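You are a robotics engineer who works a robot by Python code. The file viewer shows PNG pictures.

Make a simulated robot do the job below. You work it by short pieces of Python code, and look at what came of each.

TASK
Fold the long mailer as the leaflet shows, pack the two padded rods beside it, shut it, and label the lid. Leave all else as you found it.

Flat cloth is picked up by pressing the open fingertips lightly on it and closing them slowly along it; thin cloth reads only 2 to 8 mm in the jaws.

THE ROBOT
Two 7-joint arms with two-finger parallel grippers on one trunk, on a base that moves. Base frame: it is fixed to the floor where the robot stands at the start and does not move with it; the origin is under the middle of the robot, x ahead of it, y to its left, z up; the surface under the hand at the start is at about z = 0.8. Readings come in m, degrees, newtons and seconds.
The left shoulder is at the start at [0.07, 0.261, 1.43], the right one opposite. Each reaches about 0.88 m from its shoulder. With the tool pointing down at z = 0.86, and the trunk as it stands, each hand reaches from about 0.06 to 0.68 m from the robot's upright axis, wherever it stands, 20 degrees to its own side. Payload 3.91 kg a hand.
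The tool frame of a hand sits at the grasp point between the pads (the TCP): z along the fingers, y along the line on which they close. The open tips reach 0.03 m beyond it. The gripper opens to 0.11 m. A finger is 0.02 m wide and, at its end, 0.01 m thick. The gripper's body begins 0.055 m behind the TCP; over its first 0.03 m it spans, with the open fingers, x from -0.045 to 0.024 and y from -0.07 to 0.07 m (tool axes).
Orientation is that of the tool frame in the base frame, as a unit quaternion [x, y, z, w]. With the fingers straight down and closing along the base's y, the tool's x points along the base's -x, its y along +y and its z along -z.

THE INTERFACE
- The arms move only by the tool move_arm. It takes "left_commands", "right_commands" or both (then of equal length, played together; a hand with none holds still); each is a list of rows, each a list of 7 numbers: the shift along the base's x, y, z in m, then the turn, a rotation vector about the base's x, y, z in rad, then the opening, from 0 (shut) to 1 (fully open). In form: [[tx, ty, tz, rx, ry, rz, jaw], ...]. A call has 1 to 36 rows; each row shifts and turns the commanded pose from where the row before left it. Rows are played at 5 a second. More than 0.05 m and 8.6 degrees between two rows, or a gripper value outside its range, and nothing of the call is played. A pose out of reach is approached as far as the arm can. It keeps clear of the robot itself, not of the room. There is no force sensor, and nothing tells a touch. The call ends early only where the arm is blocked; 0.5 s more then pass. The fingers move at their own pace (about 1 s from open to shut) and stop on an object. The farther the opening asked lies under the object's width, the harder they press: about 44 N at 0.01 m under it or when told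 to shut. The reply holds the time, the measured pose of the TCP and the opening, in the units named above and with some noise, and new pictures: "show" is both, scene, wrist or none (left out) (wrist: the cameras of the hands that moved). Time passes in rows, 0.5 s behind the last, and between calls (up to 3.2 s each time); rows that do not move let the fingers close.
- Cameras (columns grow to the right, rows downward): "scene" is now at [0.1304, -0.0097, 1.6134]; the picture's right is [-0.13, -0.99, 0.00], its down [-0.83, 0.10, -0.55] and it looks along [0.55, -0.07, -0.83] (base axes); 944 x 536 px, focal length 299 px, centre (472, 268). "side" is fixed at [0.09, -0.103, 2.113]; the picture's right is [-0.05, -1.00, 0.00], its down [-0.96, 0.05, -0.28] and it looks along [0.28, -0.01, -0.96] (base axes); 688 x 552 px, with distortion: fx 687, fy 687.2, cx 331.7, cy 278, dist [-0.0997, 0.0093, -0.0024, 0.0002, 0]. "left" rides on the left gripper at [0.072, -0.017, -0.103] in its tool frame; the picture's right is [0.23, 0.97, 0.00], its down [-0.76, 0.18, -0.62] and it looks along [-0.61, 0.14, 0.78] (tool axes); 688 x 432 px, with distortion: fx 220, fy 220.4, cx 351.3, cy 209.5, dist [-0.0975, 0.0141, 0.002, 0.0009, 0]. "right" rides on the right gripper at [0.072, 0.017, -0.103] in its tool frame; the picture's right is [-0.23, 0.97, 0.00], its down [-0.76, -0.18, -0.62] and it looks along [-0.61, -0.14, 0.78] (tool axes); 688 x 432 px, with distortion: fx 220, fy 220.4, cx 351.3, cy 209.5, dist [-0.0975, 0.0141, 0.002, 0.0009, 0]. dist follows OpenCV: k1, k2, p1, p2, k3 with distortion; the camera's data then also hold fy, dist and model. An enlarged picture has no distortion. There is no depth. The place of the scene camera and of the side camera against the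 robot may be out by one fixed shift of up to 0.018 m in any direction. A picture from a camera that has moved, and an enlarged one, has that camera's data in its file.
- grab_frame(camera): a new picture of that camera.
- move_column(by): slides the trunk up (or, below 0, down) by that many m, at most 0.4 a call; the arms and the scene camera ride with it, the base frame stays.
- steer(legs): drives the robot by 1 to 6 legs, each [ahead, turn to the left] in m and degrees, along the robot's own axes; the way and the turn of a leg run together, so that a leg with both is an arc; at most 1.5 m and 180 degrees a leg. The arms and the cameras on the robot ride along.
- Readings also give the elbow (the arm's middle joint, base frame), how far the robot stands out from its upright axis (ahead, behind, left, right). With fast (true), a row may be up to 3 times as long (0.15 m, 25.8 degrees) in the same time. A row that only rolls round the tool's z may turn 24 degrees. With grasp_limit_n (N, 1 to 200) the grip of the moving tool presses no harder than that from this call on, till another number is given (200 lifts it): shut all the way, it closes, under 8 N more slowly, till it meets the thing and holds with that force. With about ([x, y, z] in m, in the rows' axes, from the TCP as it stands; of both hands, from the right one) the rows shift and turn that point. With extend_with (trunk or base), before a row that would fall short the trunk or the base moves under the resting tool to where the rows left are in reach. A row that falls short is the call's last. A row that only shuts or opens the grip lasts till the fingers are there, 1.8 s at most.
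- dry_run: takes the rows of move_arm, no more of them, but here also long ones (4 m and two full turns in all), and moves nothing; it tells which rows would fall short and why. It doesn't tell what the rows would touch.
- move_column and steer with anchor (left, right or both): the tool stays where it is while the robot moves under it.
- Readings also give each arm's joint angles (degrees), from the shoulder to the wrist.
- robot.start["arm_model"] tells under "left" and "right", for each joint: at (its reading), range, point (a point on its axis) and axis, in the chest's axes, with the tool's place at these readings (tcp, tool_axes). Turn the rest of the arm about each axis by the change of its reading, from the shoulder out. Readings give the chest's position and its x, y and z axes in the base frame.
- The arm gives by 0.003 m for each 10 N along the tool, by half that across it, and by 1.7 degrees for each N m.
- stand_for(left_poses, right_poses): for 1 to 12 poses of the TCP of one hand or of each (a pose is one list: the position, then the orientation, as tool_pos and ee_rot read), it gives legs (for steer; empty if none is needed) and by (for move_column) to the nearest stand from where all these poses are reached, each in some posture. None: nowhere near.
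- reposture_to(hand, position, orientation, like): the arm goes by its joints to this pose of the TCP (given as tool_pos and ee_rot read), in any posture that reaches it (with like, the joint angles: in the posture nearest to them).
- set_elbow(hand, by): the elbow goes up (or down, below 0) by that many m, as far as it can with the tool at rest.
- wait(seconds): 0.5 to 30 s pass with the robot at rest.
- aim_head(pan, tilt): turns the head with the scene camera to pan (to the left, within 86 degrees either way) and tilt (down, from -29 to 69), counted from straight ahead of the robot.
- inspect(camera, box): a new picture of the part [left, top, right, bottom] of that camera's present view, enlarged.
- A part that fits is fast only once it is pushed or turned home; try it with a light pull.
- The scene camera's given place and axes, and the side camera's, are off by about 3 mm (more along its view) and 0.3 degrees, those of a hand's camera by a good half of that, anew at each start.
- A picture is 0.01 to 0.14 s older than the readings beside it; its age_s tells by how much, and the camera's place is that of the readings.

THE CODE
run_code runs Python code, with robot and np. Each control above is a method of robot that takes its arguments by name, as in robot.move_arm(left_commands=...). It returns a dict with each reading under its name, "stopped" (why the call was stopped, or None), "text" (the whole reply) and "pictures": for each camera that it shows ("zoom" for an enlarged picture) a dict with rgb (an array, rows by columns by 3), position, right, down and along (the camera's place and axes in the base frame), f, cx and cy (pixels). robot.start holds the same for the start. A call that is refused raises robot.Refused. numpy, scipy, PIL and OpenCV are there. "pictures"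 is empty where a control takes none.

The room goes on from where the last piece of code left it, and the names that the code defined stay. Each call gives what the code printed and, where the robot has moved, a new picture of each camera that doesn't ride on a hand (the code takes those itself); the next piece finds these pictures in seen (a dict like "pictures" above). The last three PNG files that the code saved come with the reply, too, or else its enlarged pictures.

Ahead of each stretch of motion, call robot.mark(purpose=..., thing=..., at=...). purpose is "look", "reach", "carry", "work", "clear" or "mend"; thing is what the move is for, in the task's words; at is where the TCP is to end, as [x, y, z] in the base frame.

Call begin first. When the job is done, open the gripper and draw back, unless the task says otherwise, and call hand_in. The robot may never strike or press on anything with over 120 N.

Request:
begin()

```text
The code runs in /workdir/runs/start0.
t: 0.0
left_tool_pos: [0.6161, 0.2125, 0.9652]
left_ee_rot: [-0.001, 1.0, -0.001, 0.0]
left_gripper_width: 0.1096
left_joint angles: [34.0, -2.9, -2.7, 65.6, -5.4, -99.7, 9.1]
left_elbow: [0.3085, 0.2402, 1.1348]
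right_tool_pos: [0.5634, -0.2885, 0.9444]
right_ee_rot: [0.0, 1.0, 0.0, 0.0]
right_gripper_width: 0.1098
right_joint angles: [24.5, 1.9, 0.8, 77.7, 6.3, -102.3, -7.7]
right_elbow: [0.2532, -0.2724, 1.097]
trunk travel left (down, up): [-0.94, 0.0]
robot x, y, heading: [0.0022, 0.0034, -0.1]
stands out: [0.661, 0.284, 0.323, 0.359]
chest position: [0.0002, -0.0004, 1.4307]
chest axes: [[1.0, 0.0, -0.0002], [0.0, 1.0, 0.0], [0.0002, 0.0, 1.0]]
head pan, tilt: [-7.2, 56.3]
at 0 s; pictures: scene, side
```

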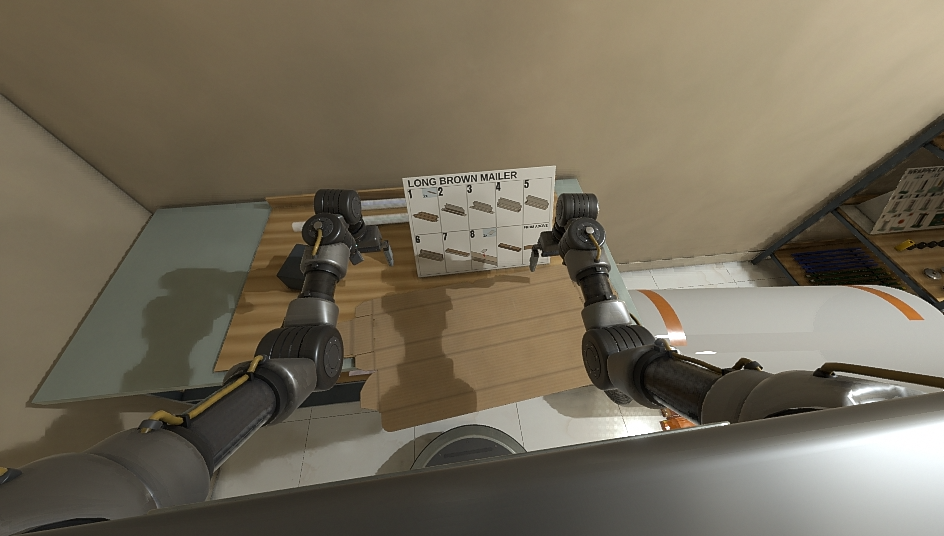

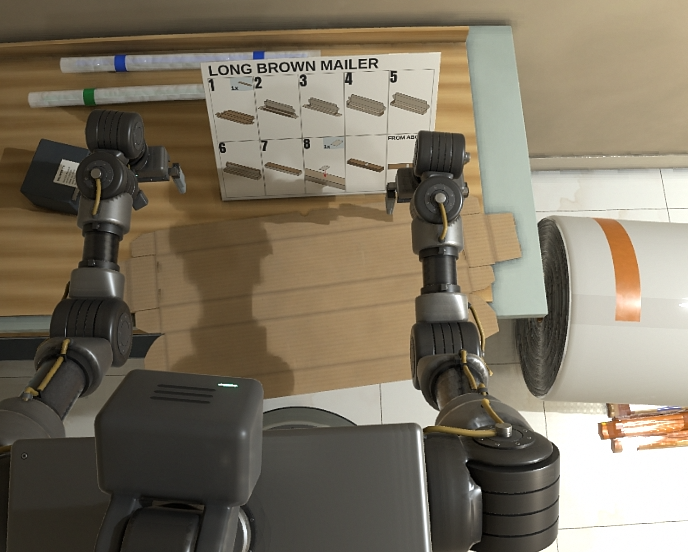

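```python
from PIL import Image
import json
print(robot.start.keys())
print(json.dumps(robot.start["arm_model"]))
r=robot.inspect(camera="side", box=[195,45,450,205])
print(r['text'])
Image.fromarray(r['pictures']['zoom']['rgb']).save('a.png')
r=robot.inspect(camera="scene", box=[395,160,565,285])
Image.fromarray(r['pictures']['zoom']['rgb']).save('b.png')
print({k:v for k,v in r['pictures']['zoom'].items() if k!='rgb'}, r['pictures']['zoom']['rgb'].shape)
```

```text
dict_keys(['stopped', 'text', 't', 'left_tool_pos', 'left_ee_rot', 'left_gripper_width', 'left_joint angles', 'left_elbow', 'right_tool_pos', 'right_ee_rot', 'right_gripper_width', 'right_joint angles', 'right_elbow', 'trunk travel left (down, up)', 'robot x, y, heading', 'stands out', 'chest position', 'chest axes', 'head pan, tilt', 'pictures', 'arm_model'])
{"left": {"at": [33.98, -2.89, -2.68, 65.58, -5.39, -99.69, 9.15], "range": [[-66.0, 170.0], [-23.0, 147.0], [-147.0, 147.0], [2.0, 144.0], [-84.0, 84.0], [-115.0, 115.0], [-172.0, 172.0]], "point": [[0.0697, 0.1878, 0.0001], [0.0697, 0.2602, 0.0001], [0.1331, 0.2545, -0.0939], [0.3067, 0.2397, -0.2959], [0.5401, 0.2242, -0.2875], [0.6156, 0.212, -0.2744], [0.6156, 0.212, -0.3294]], "axis": [[0.0, -1.0, 0.0], [0.8291, 0.0, 0.5591], [-0.5584, 0.0504, 0.8281], [-0.0668, -0.9976, 0.0156], [-0.1666, 0.0266, 0.9857], [-0.159, -0.9873, -0.0002], [-0.0004, -0.0002, 1.0]], "slides": [false, false, false, false, false, false, false], "tcp": [0.6157, 0.2121, -0.4644], "tool_axes": [[-1.0, 0.0001, -0.0004], [0.0001, 1.0, 0.0002], [0.0004, 0.0002, -1.0]]}, "right": {"at": [24.5, 1.86, 0.83, 77.72, 6.32, -102.32, -7.7], "range": [[-66.0, 170.0], [-23.0, 147.0], [-147.0, 147.0], [2.0, 144.0], [-84.0, 84.0], [-115.0, 115.0], [-172.0, 172.0]], "point": [[0.0697, -0.1877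, 0.0001], [0.0697, -0.2601, 0.0001], [0.1168, -0.2638, -0.1031], [0.2548, -0.2729, -0.3312], [0.4881, -0.2786, -0.3122], [0.5632, -0.2888, -0.2956], [0.5632, -0.2888, -0.3506]], "axis": [[0.0, -1.0, 0.0], [-0.9099, 0.0, -0.4148], [0.4146, -0.0325, -0.9094], [-0.0267, -0.9994, 0.0236], [0.2117, -0.0287, -0.9769], [-0.134, -0.991, 0.0001], [0.0002, -0.0001, -1.0]], "slides": [false, false, false, false, false, false, false], "tcp": [0.5632, -0.2888, -0.4856], "tool_axes": [[-1.0, 0.0, -0.0002], [0.0, 1.0, -0.0001], [0.0002, -0.0001, -1.0]]}}
2.66 times; it has an f, cx and cy of its own
{'position': array([ 0.1304, -0.0097,  1.6134]), 'right': array([-0.1262, -0.992 ,  0.    ]), 'down': array([-0.8254,  0.105 , -0.5547]), 'along': array([ 0.5503, -0.07  , -0.8321]), 'f': 1282.4, 'cx': 437.7, 'cy': 463.1, 'age_s': 0.05} (536, 944, 3)
at 0 s; pictures: a.png, b.png
```

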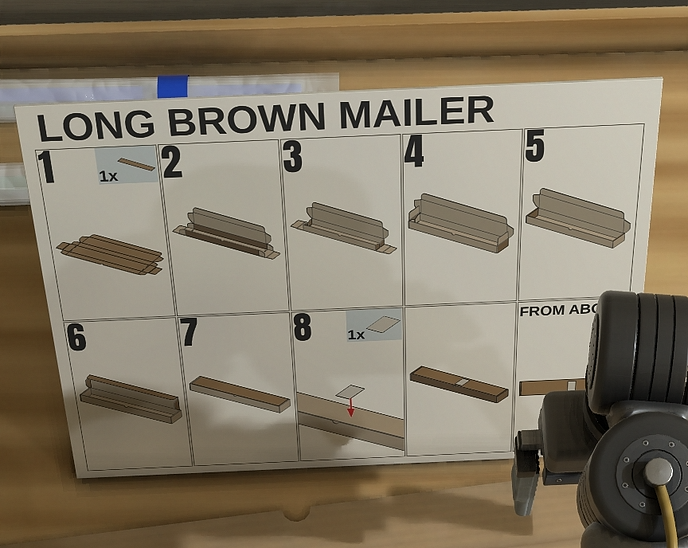

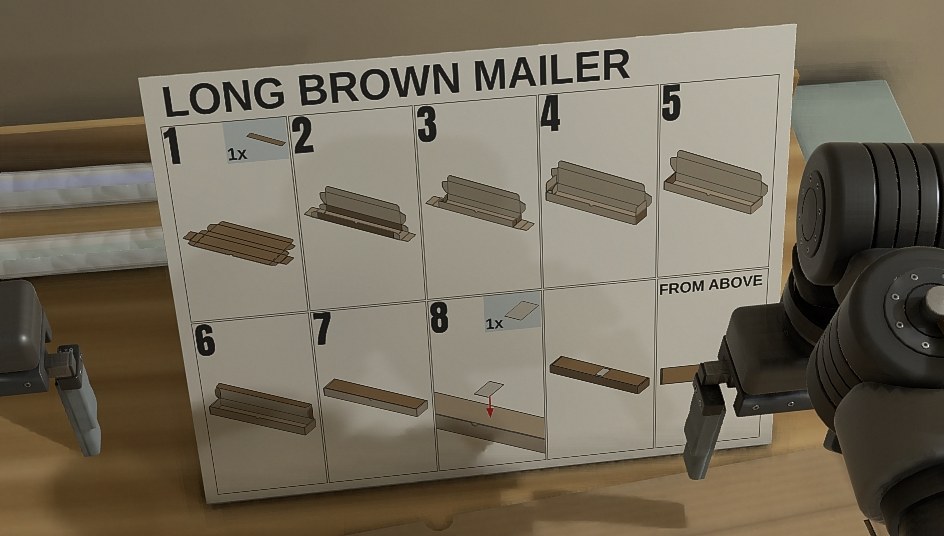

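```python
def zoom(cam, box, name=None):
    r=robot.inspect(camera=cam, box=box)
    p=r['pictures']['zoom']
    if name: Image.fromarray(p['rgb']).save(name)
    return p
def multi(cam, boxes, name, cols=2):
    ims=[zoom(cam,b)['rgb'] for b in boxes]
    while len(ims)%cols: ims.append(np.zeros_like(ims[0]))
    rows=[np.hstack(ims[i:i+cols]) for i in range(0,len(ims),cols)]
    Image.fromarray(np.vstack(rows)).save(name)
multi('side',[[210,90,260,140],[252,85,302,135],[297,80,347,130],[340,80,390,130]],'a.png')
multi('side',[[385,78,435,128],[217,145,267,195],[260,145,310,195],[302,135,362,195]],'b.png')
multi('scene',[[408,200,445,228],[438,195,472,222],[466,195,500,220],[492,190,526,218]],'c.png')
```

```text
at 0 s; pictures: a.png, b.png, c.png
```

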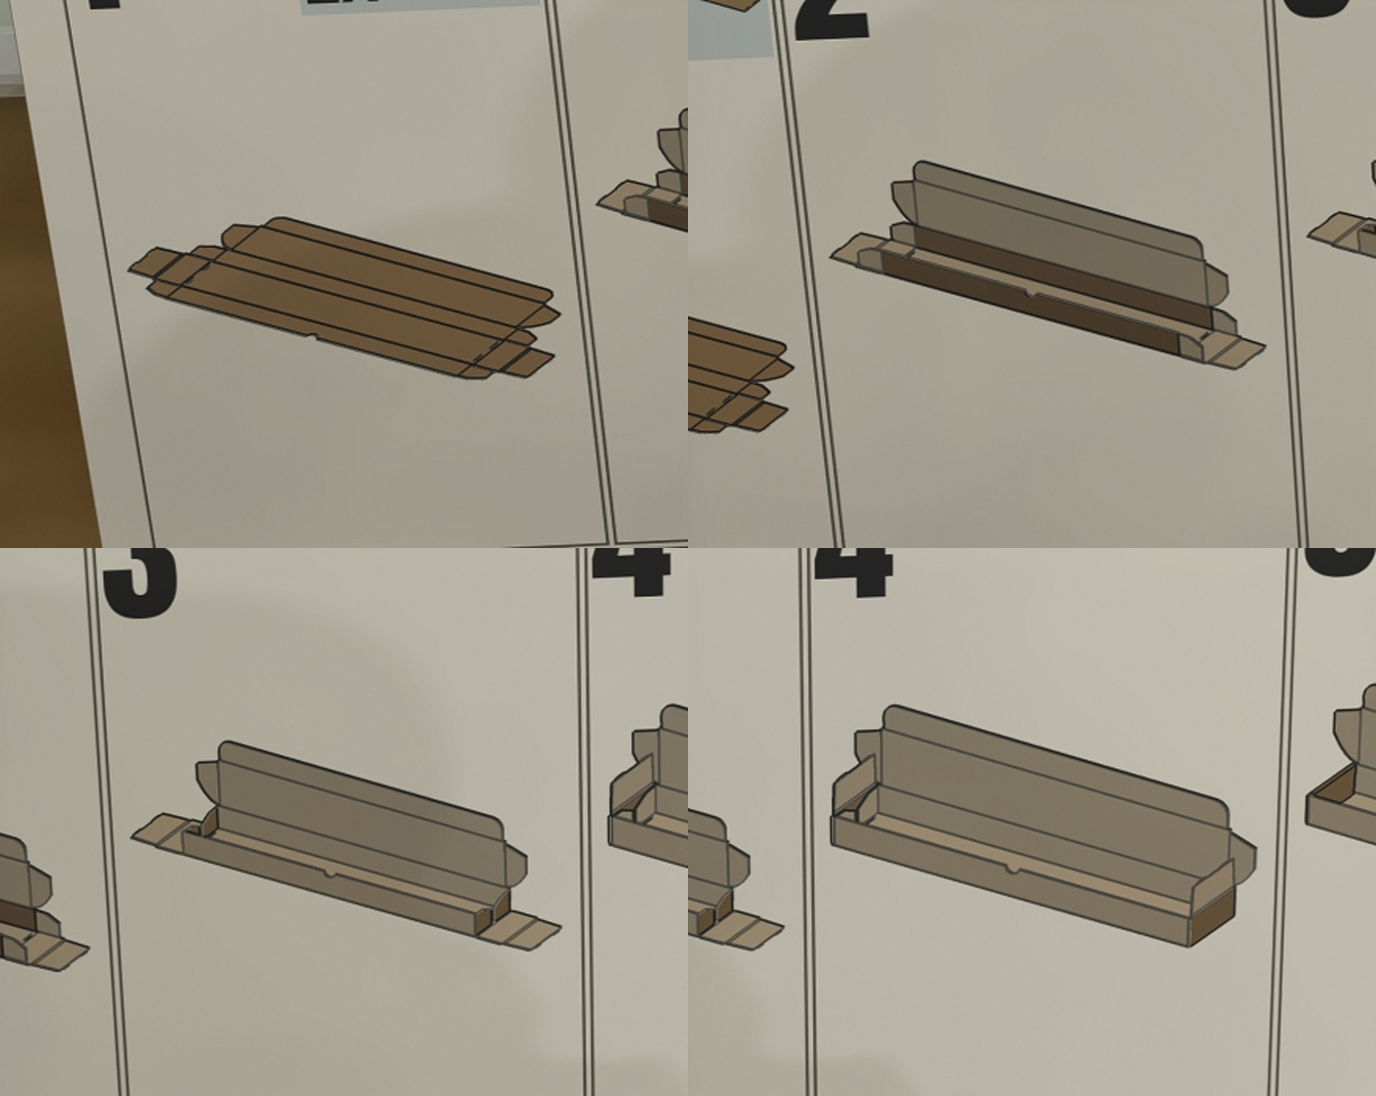

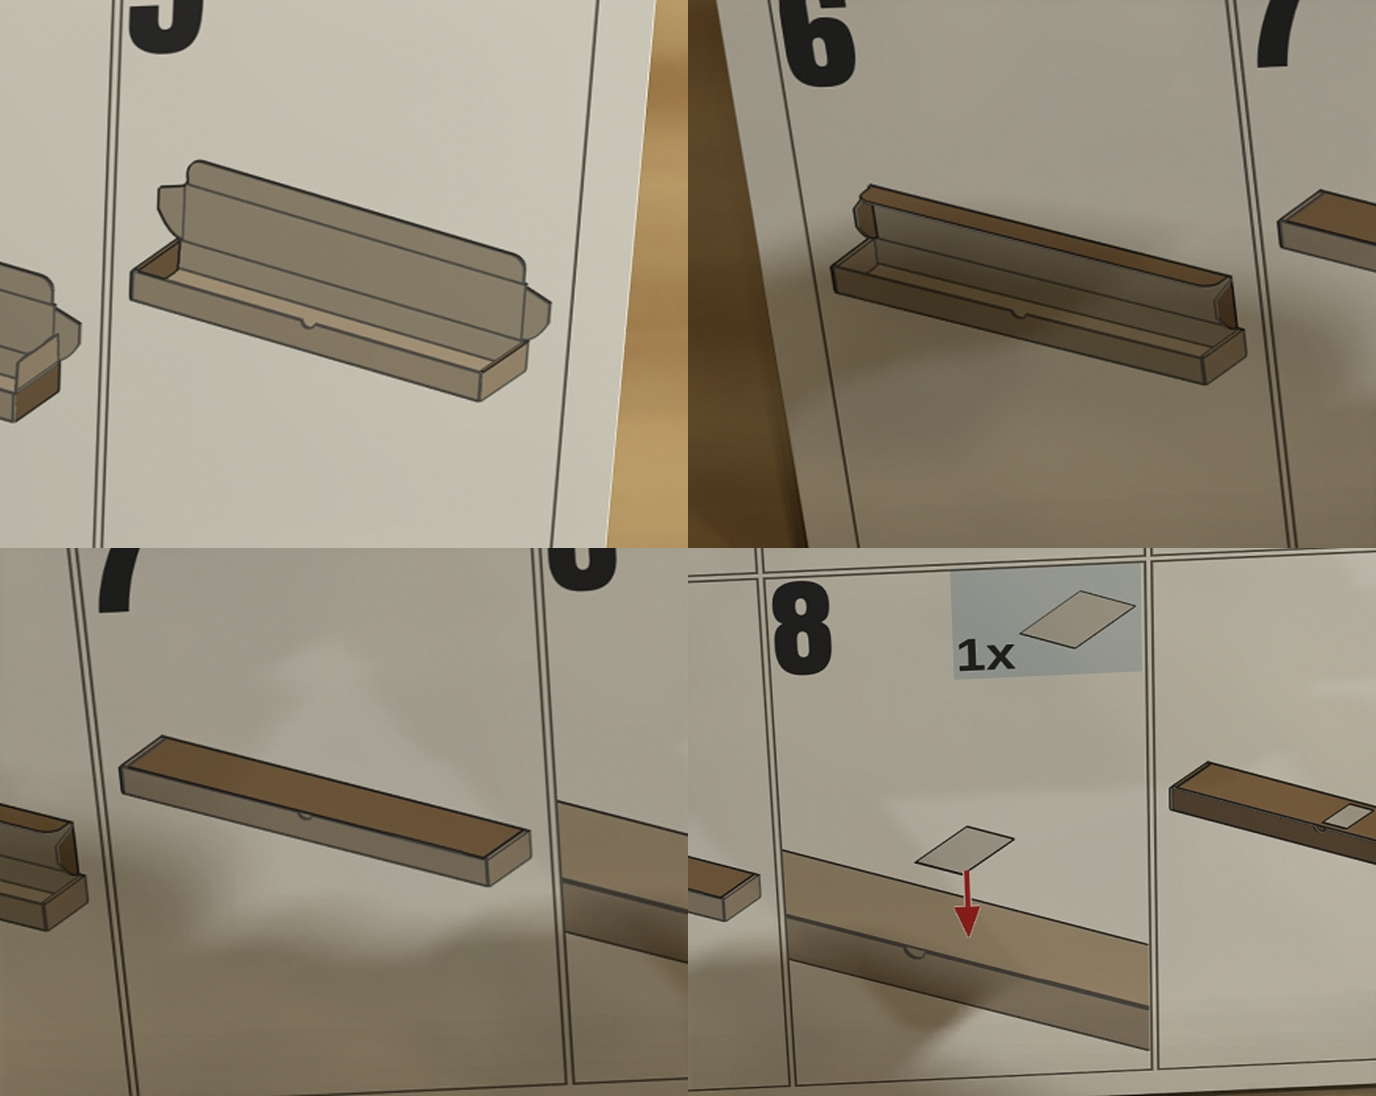

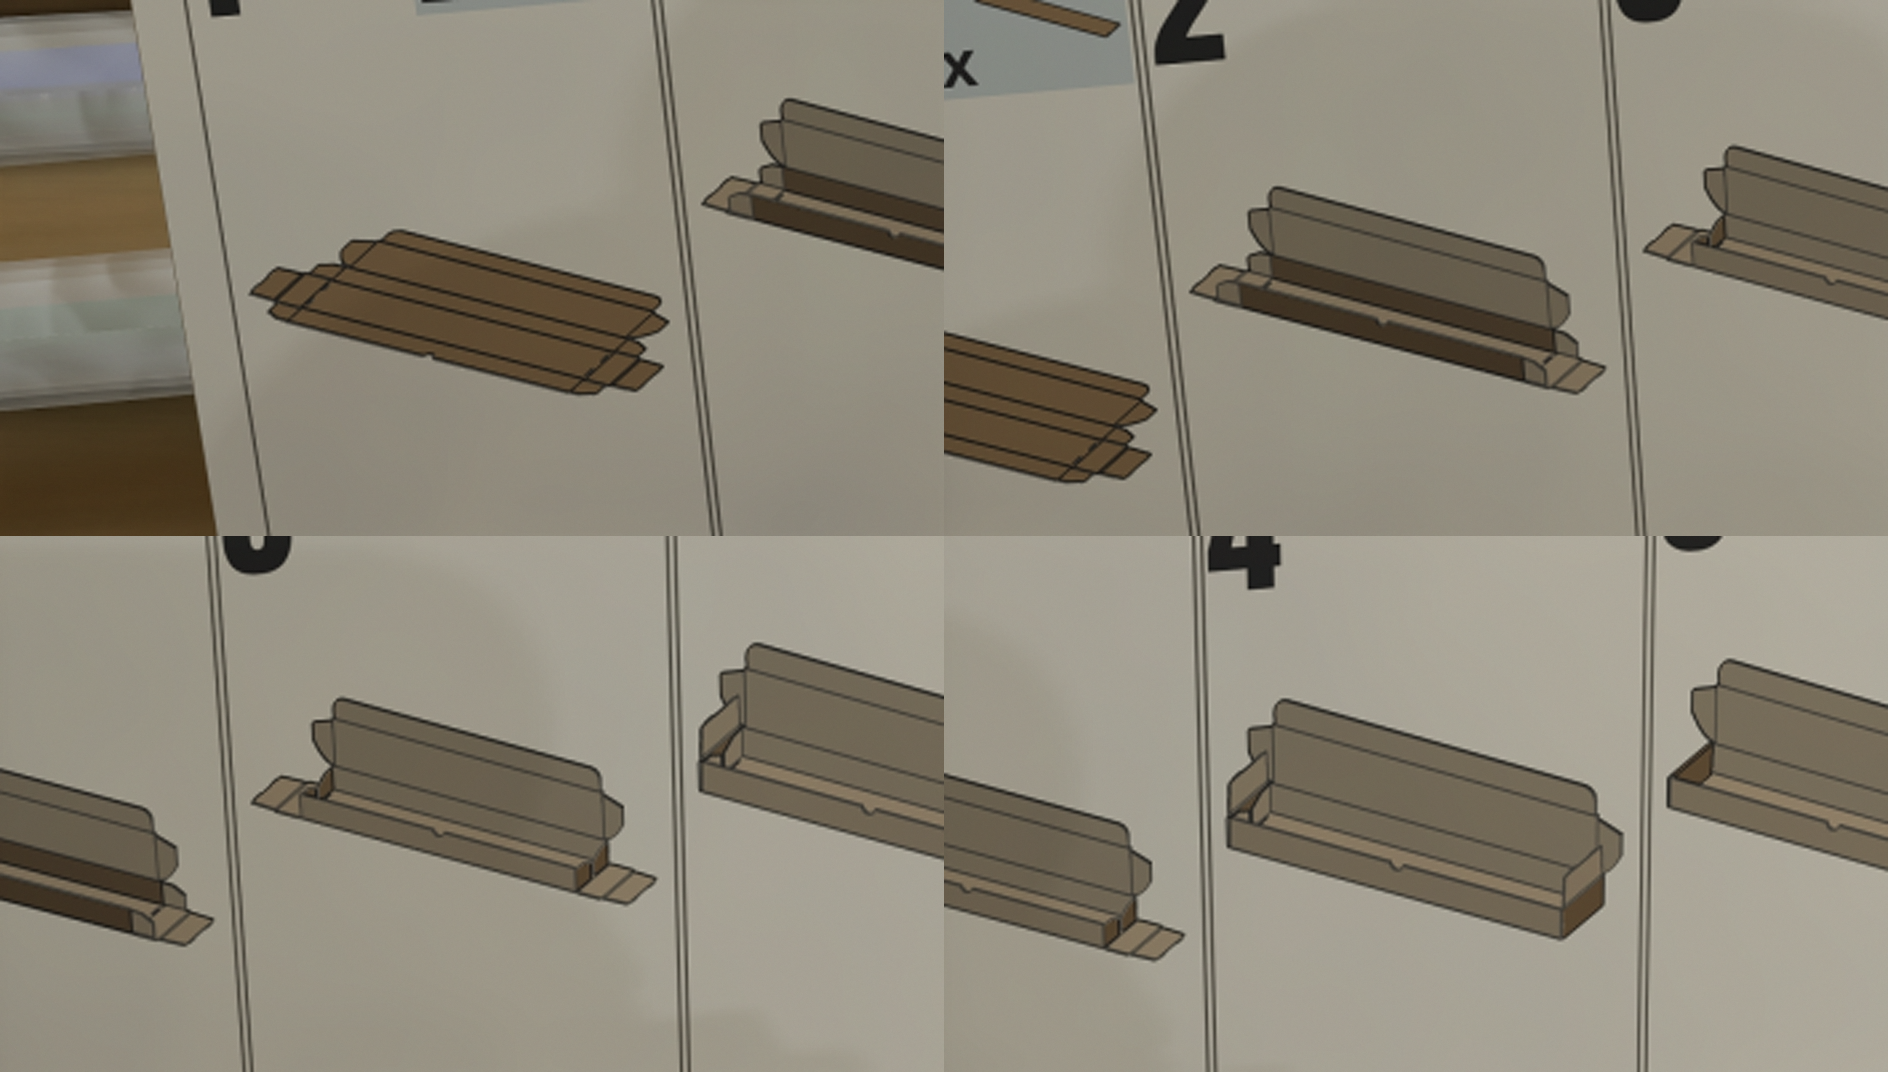

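```python
p1=zoom('side',[110,180,330,420],'a.png')
p2=zoom('side',[330,180,550,420],'b.png')
p3=zoom('side',[0,30,260,240],'c.png')
for p in (p1,p2,p3): print({k:v for k,v in p.items() if k!='rgb'})
```

```text
{'position': array([ 0.09 , -0.103,  2.113]), 'right': array([-0.0496, -0.9988,  0.    ]), 'down': array([-0.9595,  0.0477, -0.2778]), 'along': array([ 0.2774, -0.0138, -0.9606]), 'f': 1546.0, 'cx': 599.3, 'cy': 222.5, 'age_s': 0.049}
{'position': array([ 0.09 , -0.103,  2.113]), 'right': array([-0.0496, -0.9988,  0.    ]), 'down': array([-0.9595,  0.0477, -0.2778]), 'along': array([ 0.2774, -0.0138, -0.9606]), 'f': 1546.6, 'cx': 96.2, 'cy': 222.5, 'age_s': 0.049}
{'position': array([ 0.09 , -0.103,  2.113]), 'right': array([-0.0496, -0.9988,  0.    ]), 'down': array([-0.9595,  0.0477, -0.2778]), 'along': array([ 0.2774, -0.0138, -0.9606]), 'f': 1722.5, 'cx': 865.3, 'cy': 643.1, 'age_s': 0.049}
at 0 s; pictures: a.png, b.png, c.png
```

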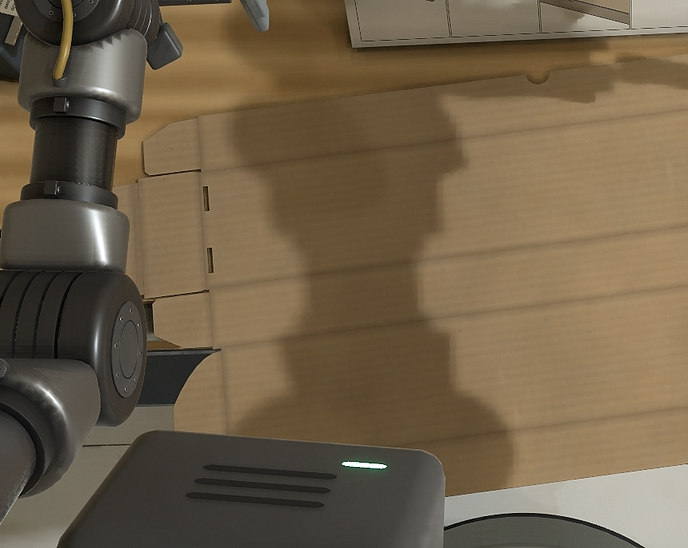

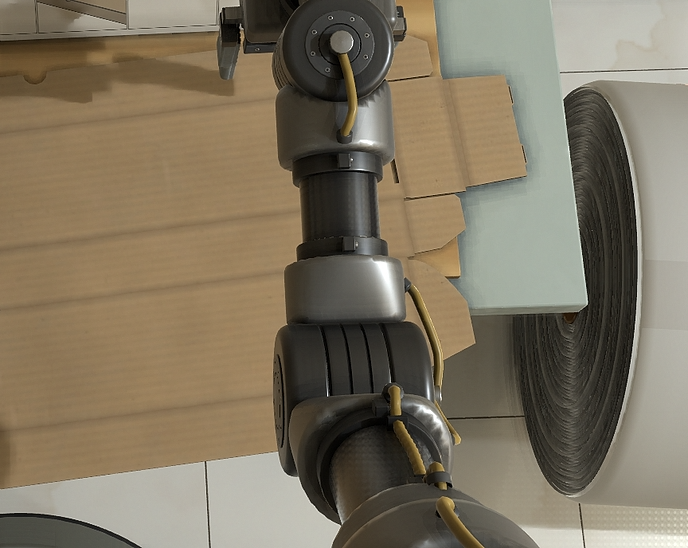

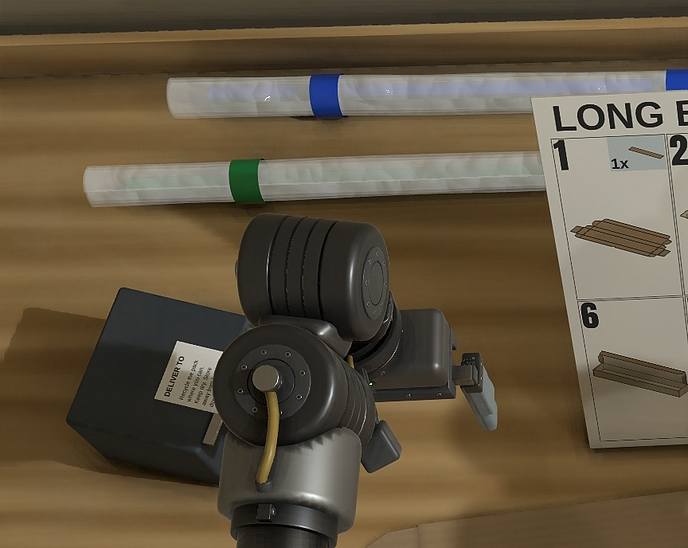

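```python
q1=zoom('scene',[330,255,660,440],'a.png')
q2=zoom('scene',[240,180,420,310],'b.png')
q3=zoom('side',[10,120,130,230],'c.png')
for p in (q1,q2,q3): print({k:v for k,v in p.items() if k!='rgb'})
```

```text
{'position': array([ 0.1304, -0.0097,  1.6134]), 'right': array([-0.1262, -0.992 ,  0.    ]), 'down': array([-0.8254,  0.105 , -0.5547]), 'along': array([ 0.5503, -0.07  , -0.8321]), 'f': 855.5, 'cx': 406.2, 'cy': 40.6, 'age_s': 0.05}
{'position': array([ 0.1304, -0.0097,  1.6134]), 'right': array([-0.1262, -0.992 ,  0.    ]), 'down': array([-0.8254,  0.105 , -0.5547]), 'along': array([ 0.5503, -0.07  , -0.8321]), 'f': 1233.0, 'cx': 1057.5, 'cy': 362.8, 'age_s': 0.05}
{'position': array([ 0.09 , -0.103,  2.113]), 'right': array([-0.0496, -0.9988,  0.    ]), 'down': array([-0.9595,  0.0477, -0.2778]), 'along': array([ 0.2774, -0.0138, -0.9606]), 'f': 3314.1, 'cx': 1632.3, 'cy': 780.4, 'age_s': 0.049}
at 0 s; pictures: a.png, b.png, c.png
```

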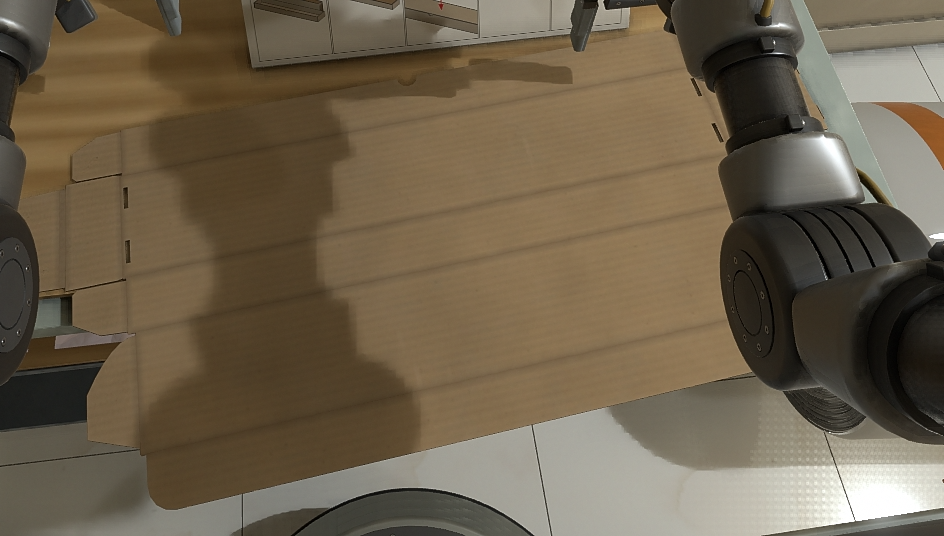

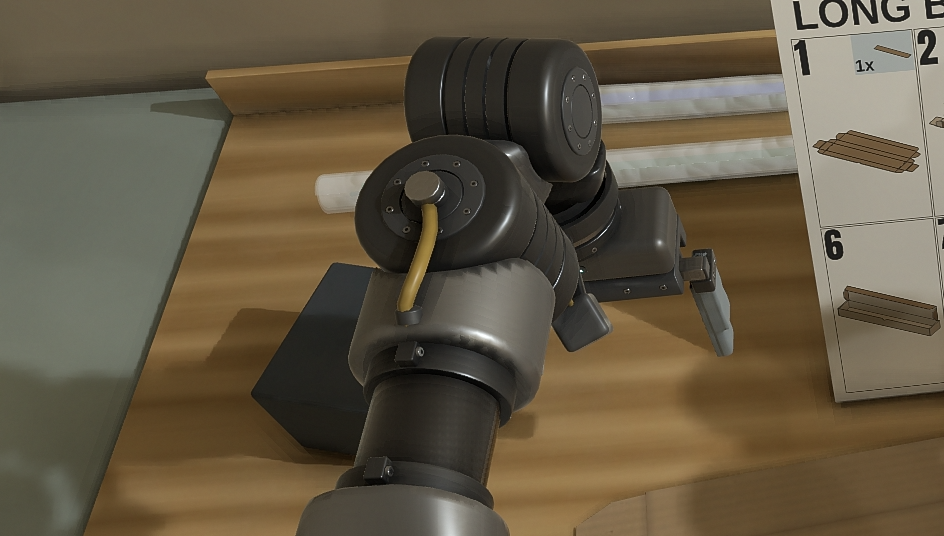

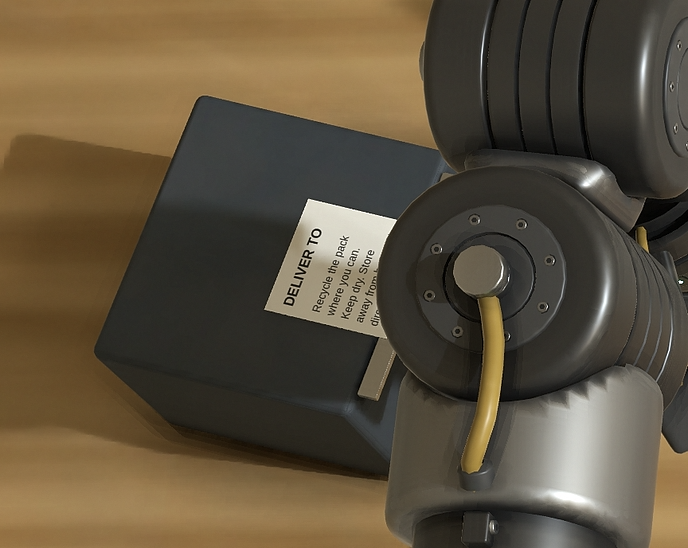

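```python
L0=robot.grab_frame(camera='left')['pictures']['left']
R0=robot.grab_frame(camera='right')['pictures']['right']
for p in (L0,R0): print({k:v for k,v in p.items() if k!='rgb'})
Image.fromarray(L0['rgb']).resize((1376,864),Image.LANCZOS).save('a.png')
Image.fromarray(R0['rgb']).resize((1376,864),Image.LANCZOS).save('b.png')
print({k:v for k,v in robot.start['pictures']['side'].items() if k!='rgb'})
```

```text
{'position': array([0.5429, 0.1953, 1.068 ]), 'right': array([-0.227 ,  0.9739, -0.0018]), 'down': array([0.7614, 0.1787, 0.6232]), 'along': array([ 0.6072,  0.1401, -0.7821]), 'f': 220.0, 'cx': 351.3, 'cy': 209.5, 'fy': 220.4, 'dist': array([-0.0975,  0.0141,  0.002 ,  0.0009,  0.    ]), 'model': 'radial', 'age_s': 0.033}
{'position': array([ 0.4902, -0.271 ,  1.0484]), 'right': array([0.2277, 0.9737, 0.0014]), 'down': array([ 0.7611, -0.179 ,  0.6235]), 'along': array([ 0.6074, -0.1409, -0.7818]), 'f': 220.0, 'cx': 351.3, 'cy': 209.5, 'fy': 220.4, 'dist': array([-0.0975,  0.0141,  0.002 ,  0.0009,  0.    ]), 'model': 'radial', 'age_s': 0.04}
{'position': array([ 0.09 , -0.103,  2.113]), 'right': array([-0.0496, -0.9988,  0.    ]), 'down': array([-0.9595,  0.0477, -0.2778]), 'along': array([ 0.2774, -0.0138, -0.9606]), 'f': 687.0, 'cx': 331.7, 'cy': 278.0, 'fy': 687.2, 'dist': array([-0.0997,  0.0093, -0.0024,  0.0002,  0.    ]), 'model': 'radial', 'age_s': 0.049}
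at 0 s; pictures: a.png, b.png
```

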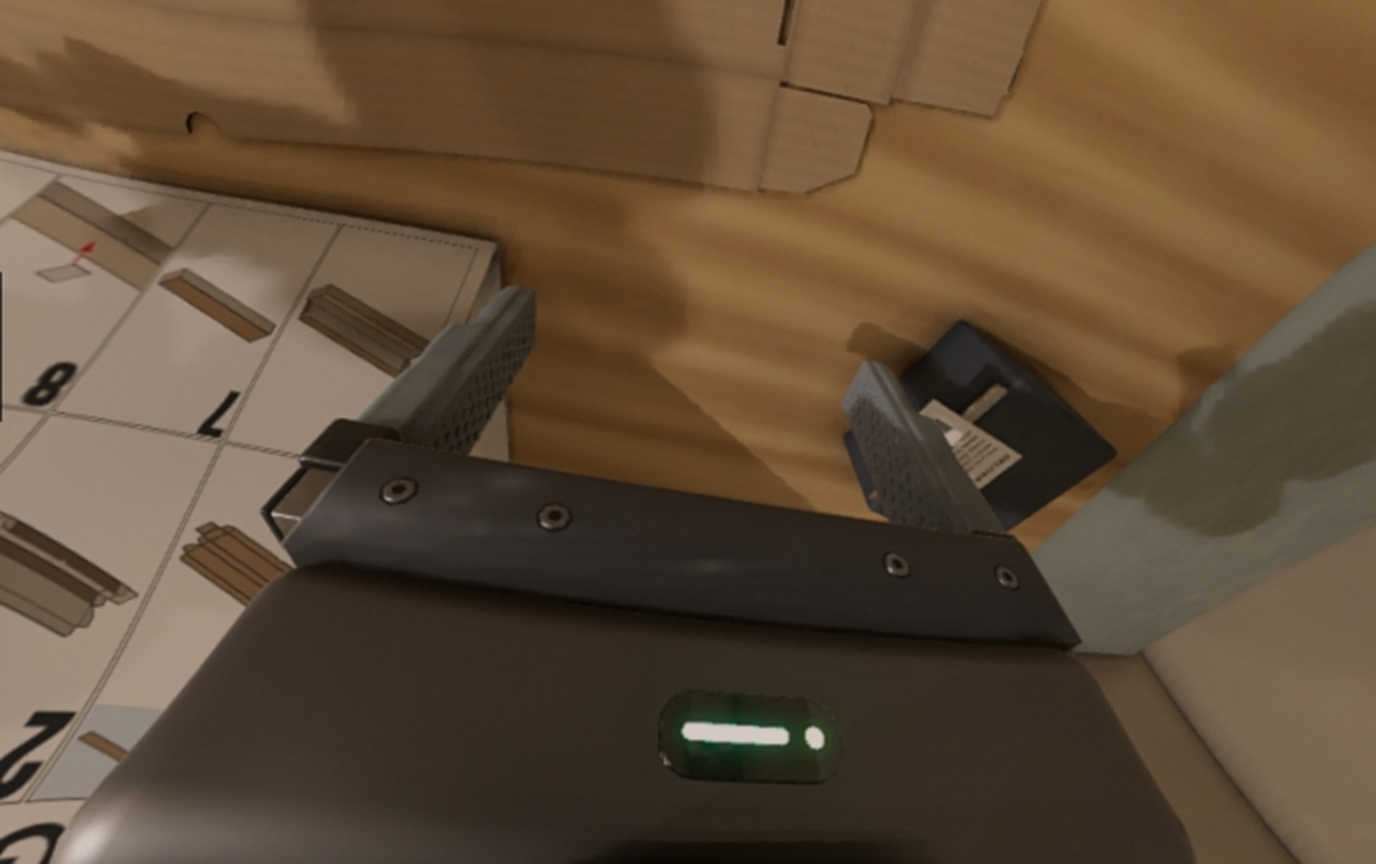

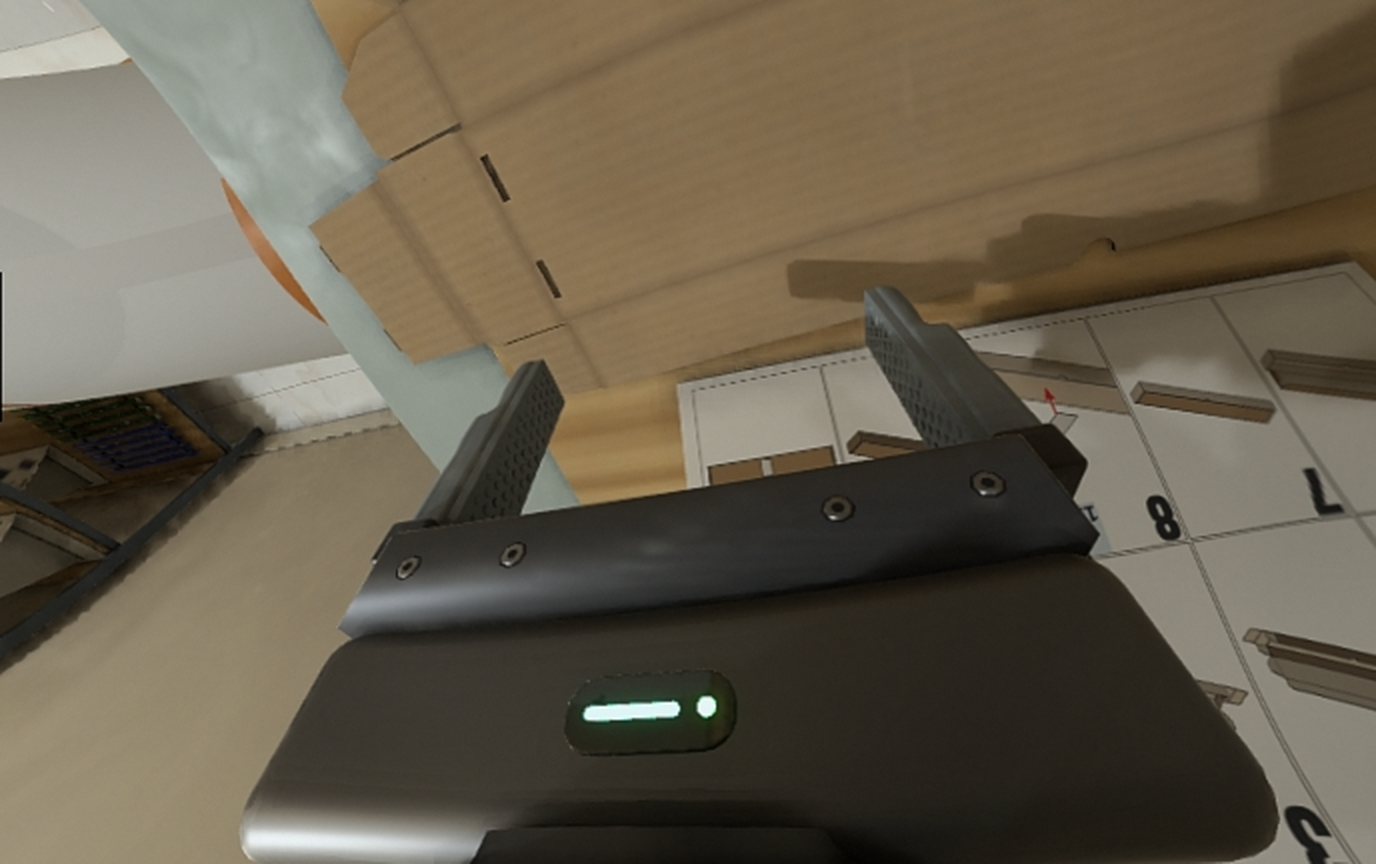

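```python
import cv2
from scipy.spatial.transform import Rotation as Rot, Slerp
from scipy.optimize import least_squares
def Rm(p):
    M=np.array([p['right'],p['down'],p['along']],float)
    u,s,vt=np.linalg.svd(M); return u@vt
def Kd(p):
    K=np.array([[p['f'],0,p['cx']],[0,p.get('fy',p['f']),p['cy']],[0,0,1.]])
    d=np.array(p.get('dist',np.zeros(5)),float)
    return K,d
def proj(p,P):
    P=np.atleast_2d(np.array(P,float)); Q=(P-p['position'])@Rm(p).T
    K,d=Kd(p); x=Q[:,0]/Q[:,2]; y=Q[:,1]/Q[:,2]; r2=x*x+y*y
    k=1+d[0]*r2+d[1]*r2**2+d[4]*r2**3
    xd=x*k+2*d[2]*x*y+d[3]*(r2+2*x*x); yd=y*k+d[2]*(r2+2*y*y)+2*d[3]*x*y
    uv=np.c_[K[0,0]*xd+K[0,2],K[1,1]*yd+K[1,2]]
    uv[Q[:,2]<=1e-4]=-1e4
    return uv
def ray(p,uv):
    K,d=Kd(p)
    n=cv2.undistortPointsIter(np.array([[uv]],float),K,d,None,None,(cv2.TERM_CRITERIA_COUNT|cv2.TERM_CRITERIA_EPS,100,1e-9))[0,0]
    v=np.array([n[0],n[1],1.])@Rm(p); return np.array(p['position'],float),v/np.linalg.norm(v)
def onz(p,uv,z):
    o,v=ray(p,uv); return o+v*(z-o[2])/v[2]
def tri(obs):
    A=np.zeros((3,3));b=np.zeros(3);rs=[]
    for p,uv in obs:
        o,v=ray(p,uv);M=np.eye(3)-np.outer(v,v);A+=M;b+=M@o;rs.append((o,M))
    X=np.linalg.solve(A,b); return X,[round(float(np.linalg.norm(M@(X-o))),4) for o,M in rs]
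def ortho(p,z,x0,x1,y0,y1,res=0.001):
    xs=np.arange(x1,x0,-res);ys=np.arange(y1,y0,-res)
    X,Y=np.meshgrid(xs,ys,indexing='ij')
    uv=proj(p,np.c_[X.ravel(),Y.ravel(),np.full(X.size,z)]).astype(np.float32)
    return cv2.remap(p['rgb'],uv[:,0].reshape(X.shape),uv[:,1].reshape(X.shape),cv2.INTER_CUBIC)
np.set_printoptions(precision=4,suppress=True,linewidth=160)
# notch
print('notch',tri([(p1,(537,83)),(q1,(407,85)),(L0,(203/2,113/2)),(R0,(1100/2,238/2))]))
print('notch hands',tri([(L0,(203/2,113/2)),(R0,(1100/2,238/2))]))
print('notch fix',tri([(p1,(537,83)),(q1,(407,85))]))
print('Lcorner far',tri([(p1,(200,172)),(q1,(123,175)),(L0,(783/2,85/2))]))
print('Lslot far end',tri([(p1,(205,186)),(q1,(126,187)),(L0,(782/2,44/2))]))
print('Rslot near end',tri([(p2,(397,183)),(q1,(720,142)),(R0,(484/2,156/2))]))
print('leaflet BL',tri([(p1,(352,47)),(q1,(252,67)),(L0,(497/2,243/2)),(R0,(1353/2,263/2))]))
```

```text
notch (array([ 0.5992, -0.07  ,  0.8123]), [0.0022, 0.0029, 0.0024, 0.0018])
notch hands (array([ 0.5983, -0.0677,  0.8114]), [0.0001, 0.0001])
notch fix (array([ 0.5955, -0.0711,  0.8227]), [0.0015, 0.0015])
Lcorner far (array([0.5319, 0.2304, 0.8113]), [0.0023, 0.0018, 0.0017])
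Lslot far end (array([0.5165, 0.2246, 0.8159]), [0.0019, 0.0012, 0.0012])
Rslot near end (array([ 0.4913, -0.3862,  0.8082]), [0.0034, 0.0031, 0.0043])
leaflet BL (array([0.6409, 0.095 , 0.817 ]), [0.002, 0.0026, 0.002, 0.0005])
at 0 s; pictures: none, as the robot has not moved
```

```python
S=robot.grab_frame(camera='side')['pictures']['side']
C=robot.grab_frame(camera='scene')['pictures']['scene']
def grid(im,x0,x1,y0,y1,res,step=0.05):
    im=im.copy()
    for x in np.arange(np.ceil(x0/step)*step,x1,step):
        r=int(round((x1-x)/res)); cv2.line(im,(0,r),(12,r),(255,0,0),1); cv2.putText(im,'%.2f'%x,(14,r+4),0,0.4,(255,255,0),1)
    for y in np.arange(np.ceil(y0/step)*step,y1,step):
        c=int(round((y1-y)/res)); cv2.line(im,(c,0),(c,12),(255,0,0),1); cv2.putText(im,'%.2f'%y,(c-15,24),0,0.4,(255,255,0),1)
    return im
a=(0.15,1.05,-0.65,0.65)
Image.fromarray(grid(ortho(S,0.811,*a),*a,0.001)).save('a.png')
Image.fromarray(grid(ortho(C,0.811,*a),*a,0.001)).save('b.png')
```

```text
at 0 s; pictures: a.png, b.png
```

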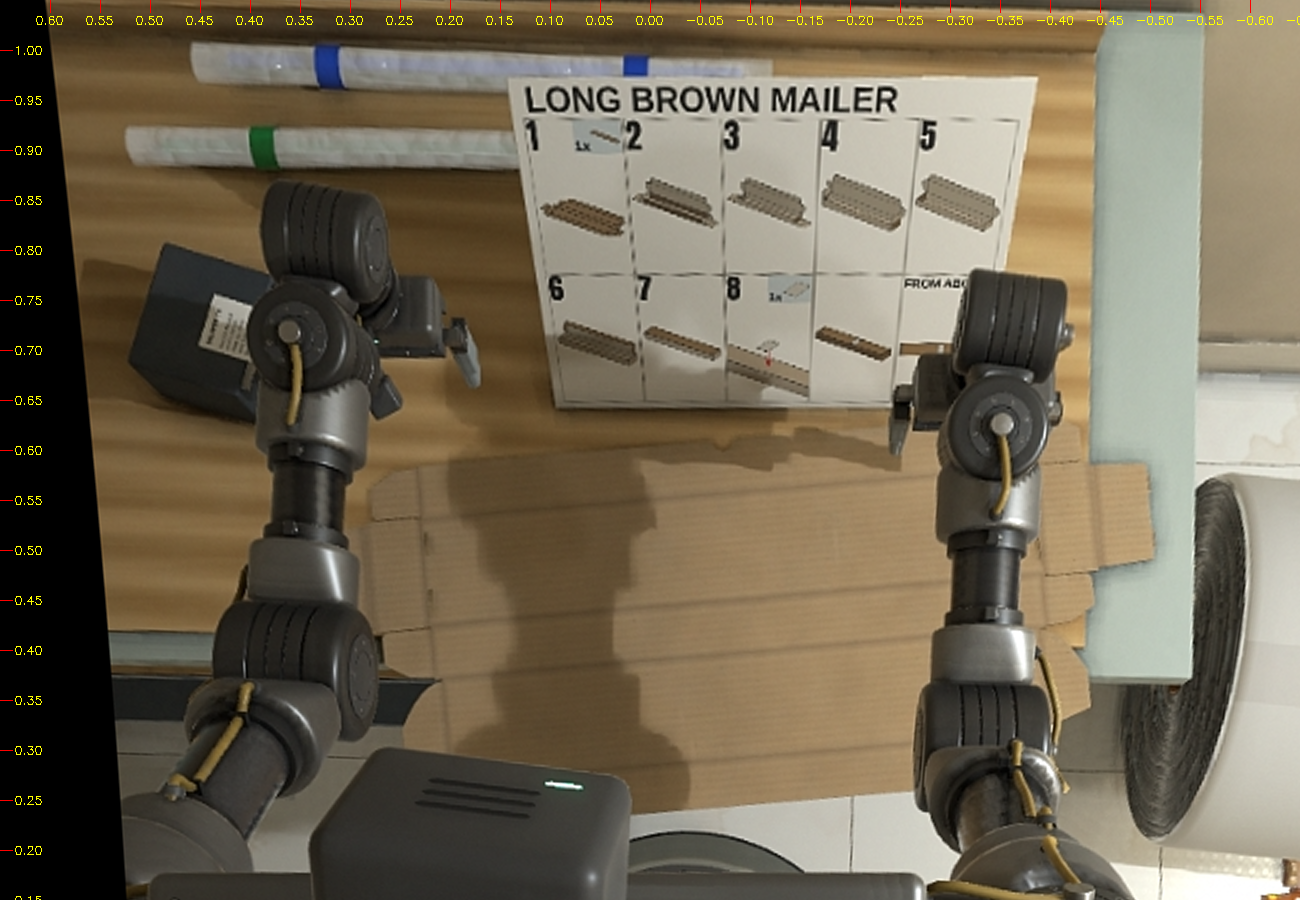

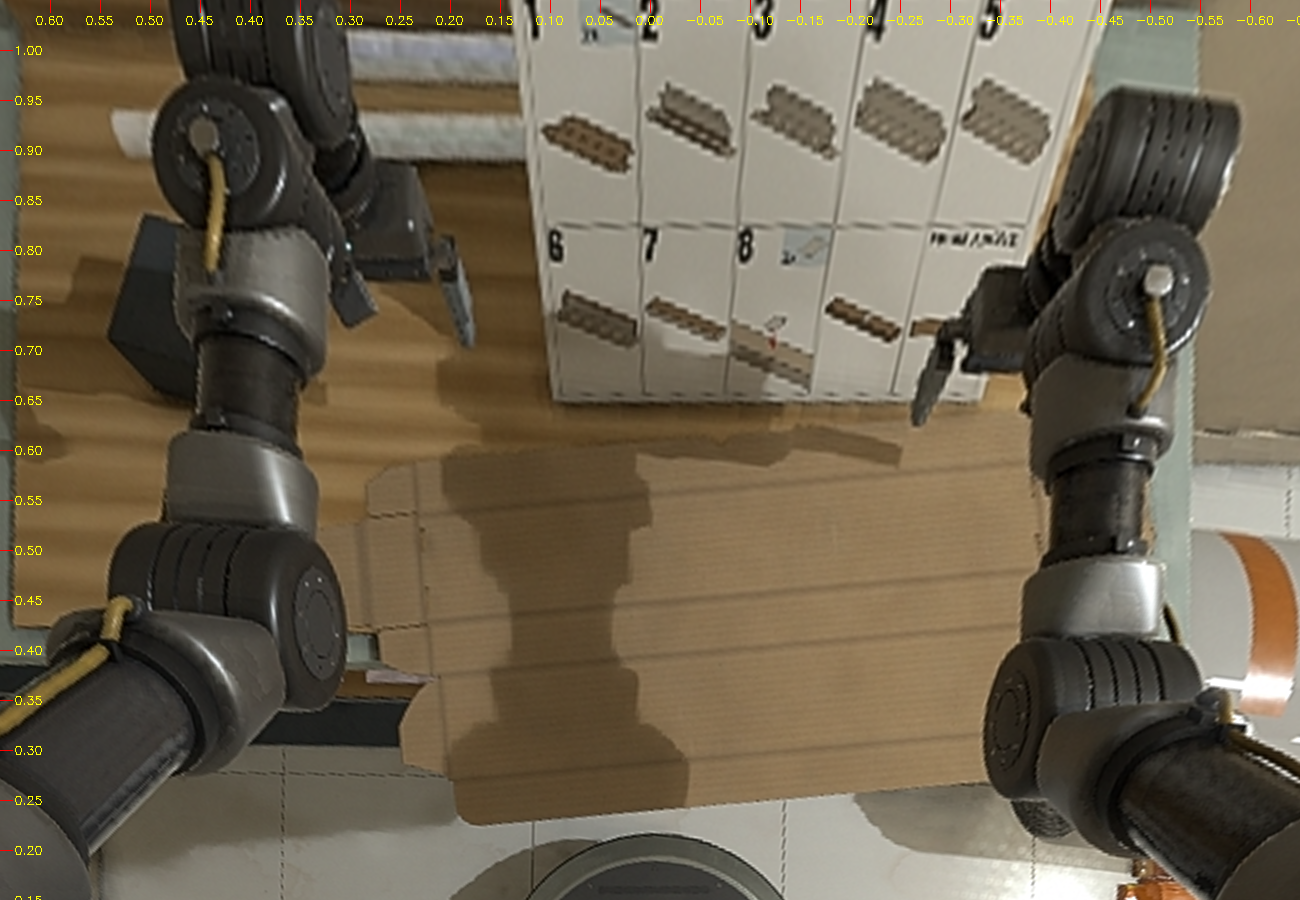

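```python
zR=zoom('right',[130,0,330,200],'a.png')
zL=zoom('left',[360,0,540,113],'b.png')
zS=zoom('side',[455,195,555,345],'c.png')
for p in (zR,zL,zS): print({k:v for k,v in p.items() if k!='rgb'})
```

```text
{'position': array([ 0.4902, -0.271 ,  1.0484]), 'right': array([0.2277, 0.9737, 0.0014]), 'down': array([ 0.7611, -0.179 ,  0.6235]), 'along': array([ 0.6074, -0.1409, -0.7818]), 'f': 391.1, 'cx': 600.2, 'cy': 450.0, 'age_s': 0.04}
{'position': array([0.5429, 0.1953, 1.068 ]), 'right': array([-0.227 ,  0.9739, -0.0018]), 'down': array([0.7614, 0.1787, 0.6232]), 'along': array([ 0.6072,  0.1401, -0.7821]), 'f': 638.7, 'cx': 8.9, 'cy': 719.0, 'age_s': 0.033}
{'position': array([ 0.09 , -0.103,  2.113]), 'right': array([-0.0496, -0.9988,  0.    ]), 'down': array([-0.9595,  0.0477, -0.2778]), 'along': array([ 0.2774, -0.0138, -0.9606]), 'f': 2481.3, 'cx': -287.6, 'cy': 302.3, 'age_s': 0.049}
at 0 s; pictures: a.png, b.png, c.png
```

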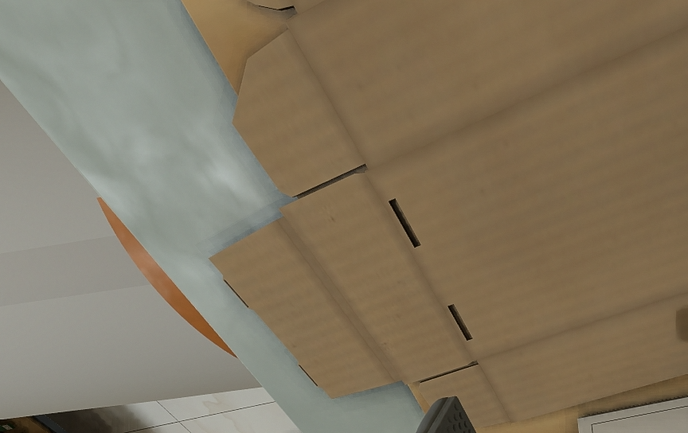

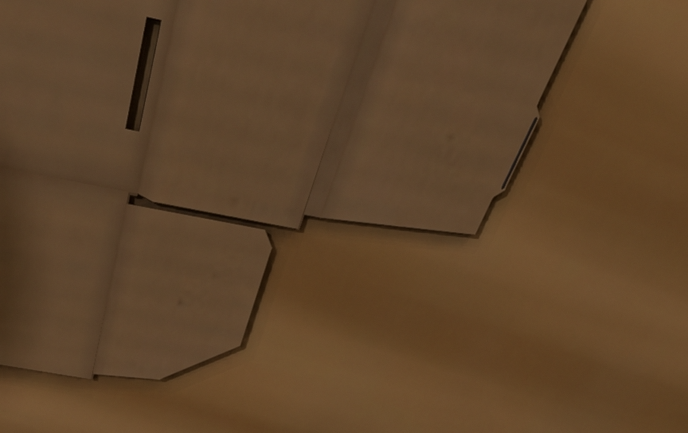

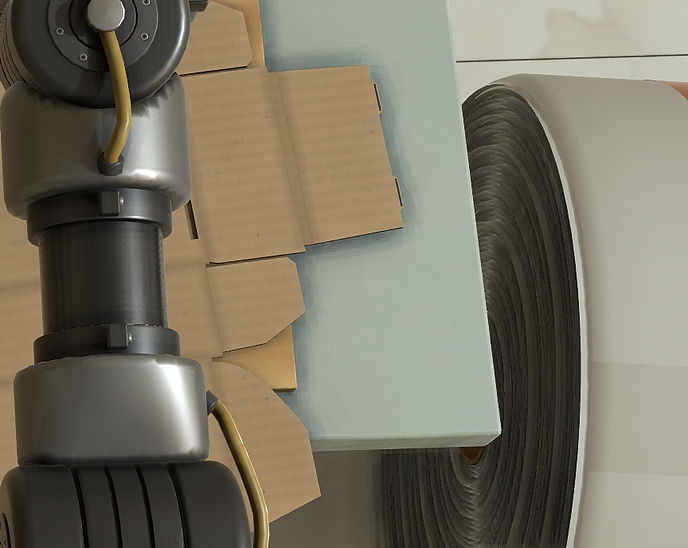

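```python
s1=zoom('side',[115,222,185,342],'a.png')
c1=zoom('scene',[340,292,420,385],'b.png')
c2=zoom('scene',[400,255,600,320],'c.png')
for p in (s1,c1,c2): print({k:v for k,v in p.items() if k!='rgb'})
```

```text
{'position': array([ 0.09 , -0.103,  2.113]), 'right': array([-0.0496, -0.9988,  0.    ]), 'down': array([-0.9595,  0.0477, -0.2778]), 'along': array([ 0.2774, -0.0138, -0.9606]), 'f': 3102.1, 'cx': 1171.6, 'cy': 254.7, 'age_s': 0.049}
{'position': array([ 0.1304, -0.0097,  1.6134]), 'right': array([-0.1262, -0.992 ,  0.    ]), 'down': array([-0.8254,  0.105 , -0.5547]), 'along': array([ 0.5503, -0.07  , -0.8321]), 'f': 1723.6, 'cx': 1002.2, 'cy': -138.3, 'age_s': 0.05}
{'position': array([ 0.1304, -0.0097,  1.6134]), 'right': array([-0.1262, -0.992 ,  0.    ]), 'down': array([-0.8254,  0.105 , -0.5547]), 'along': array([ 0.5503, -0.07  , -0.8321]), 'f': 1411.5, 'cx': 339.8, 'cy': 176.0, 'age_s': 0.05}
at 0 s; pictures: a.png, b.png, c.png
```

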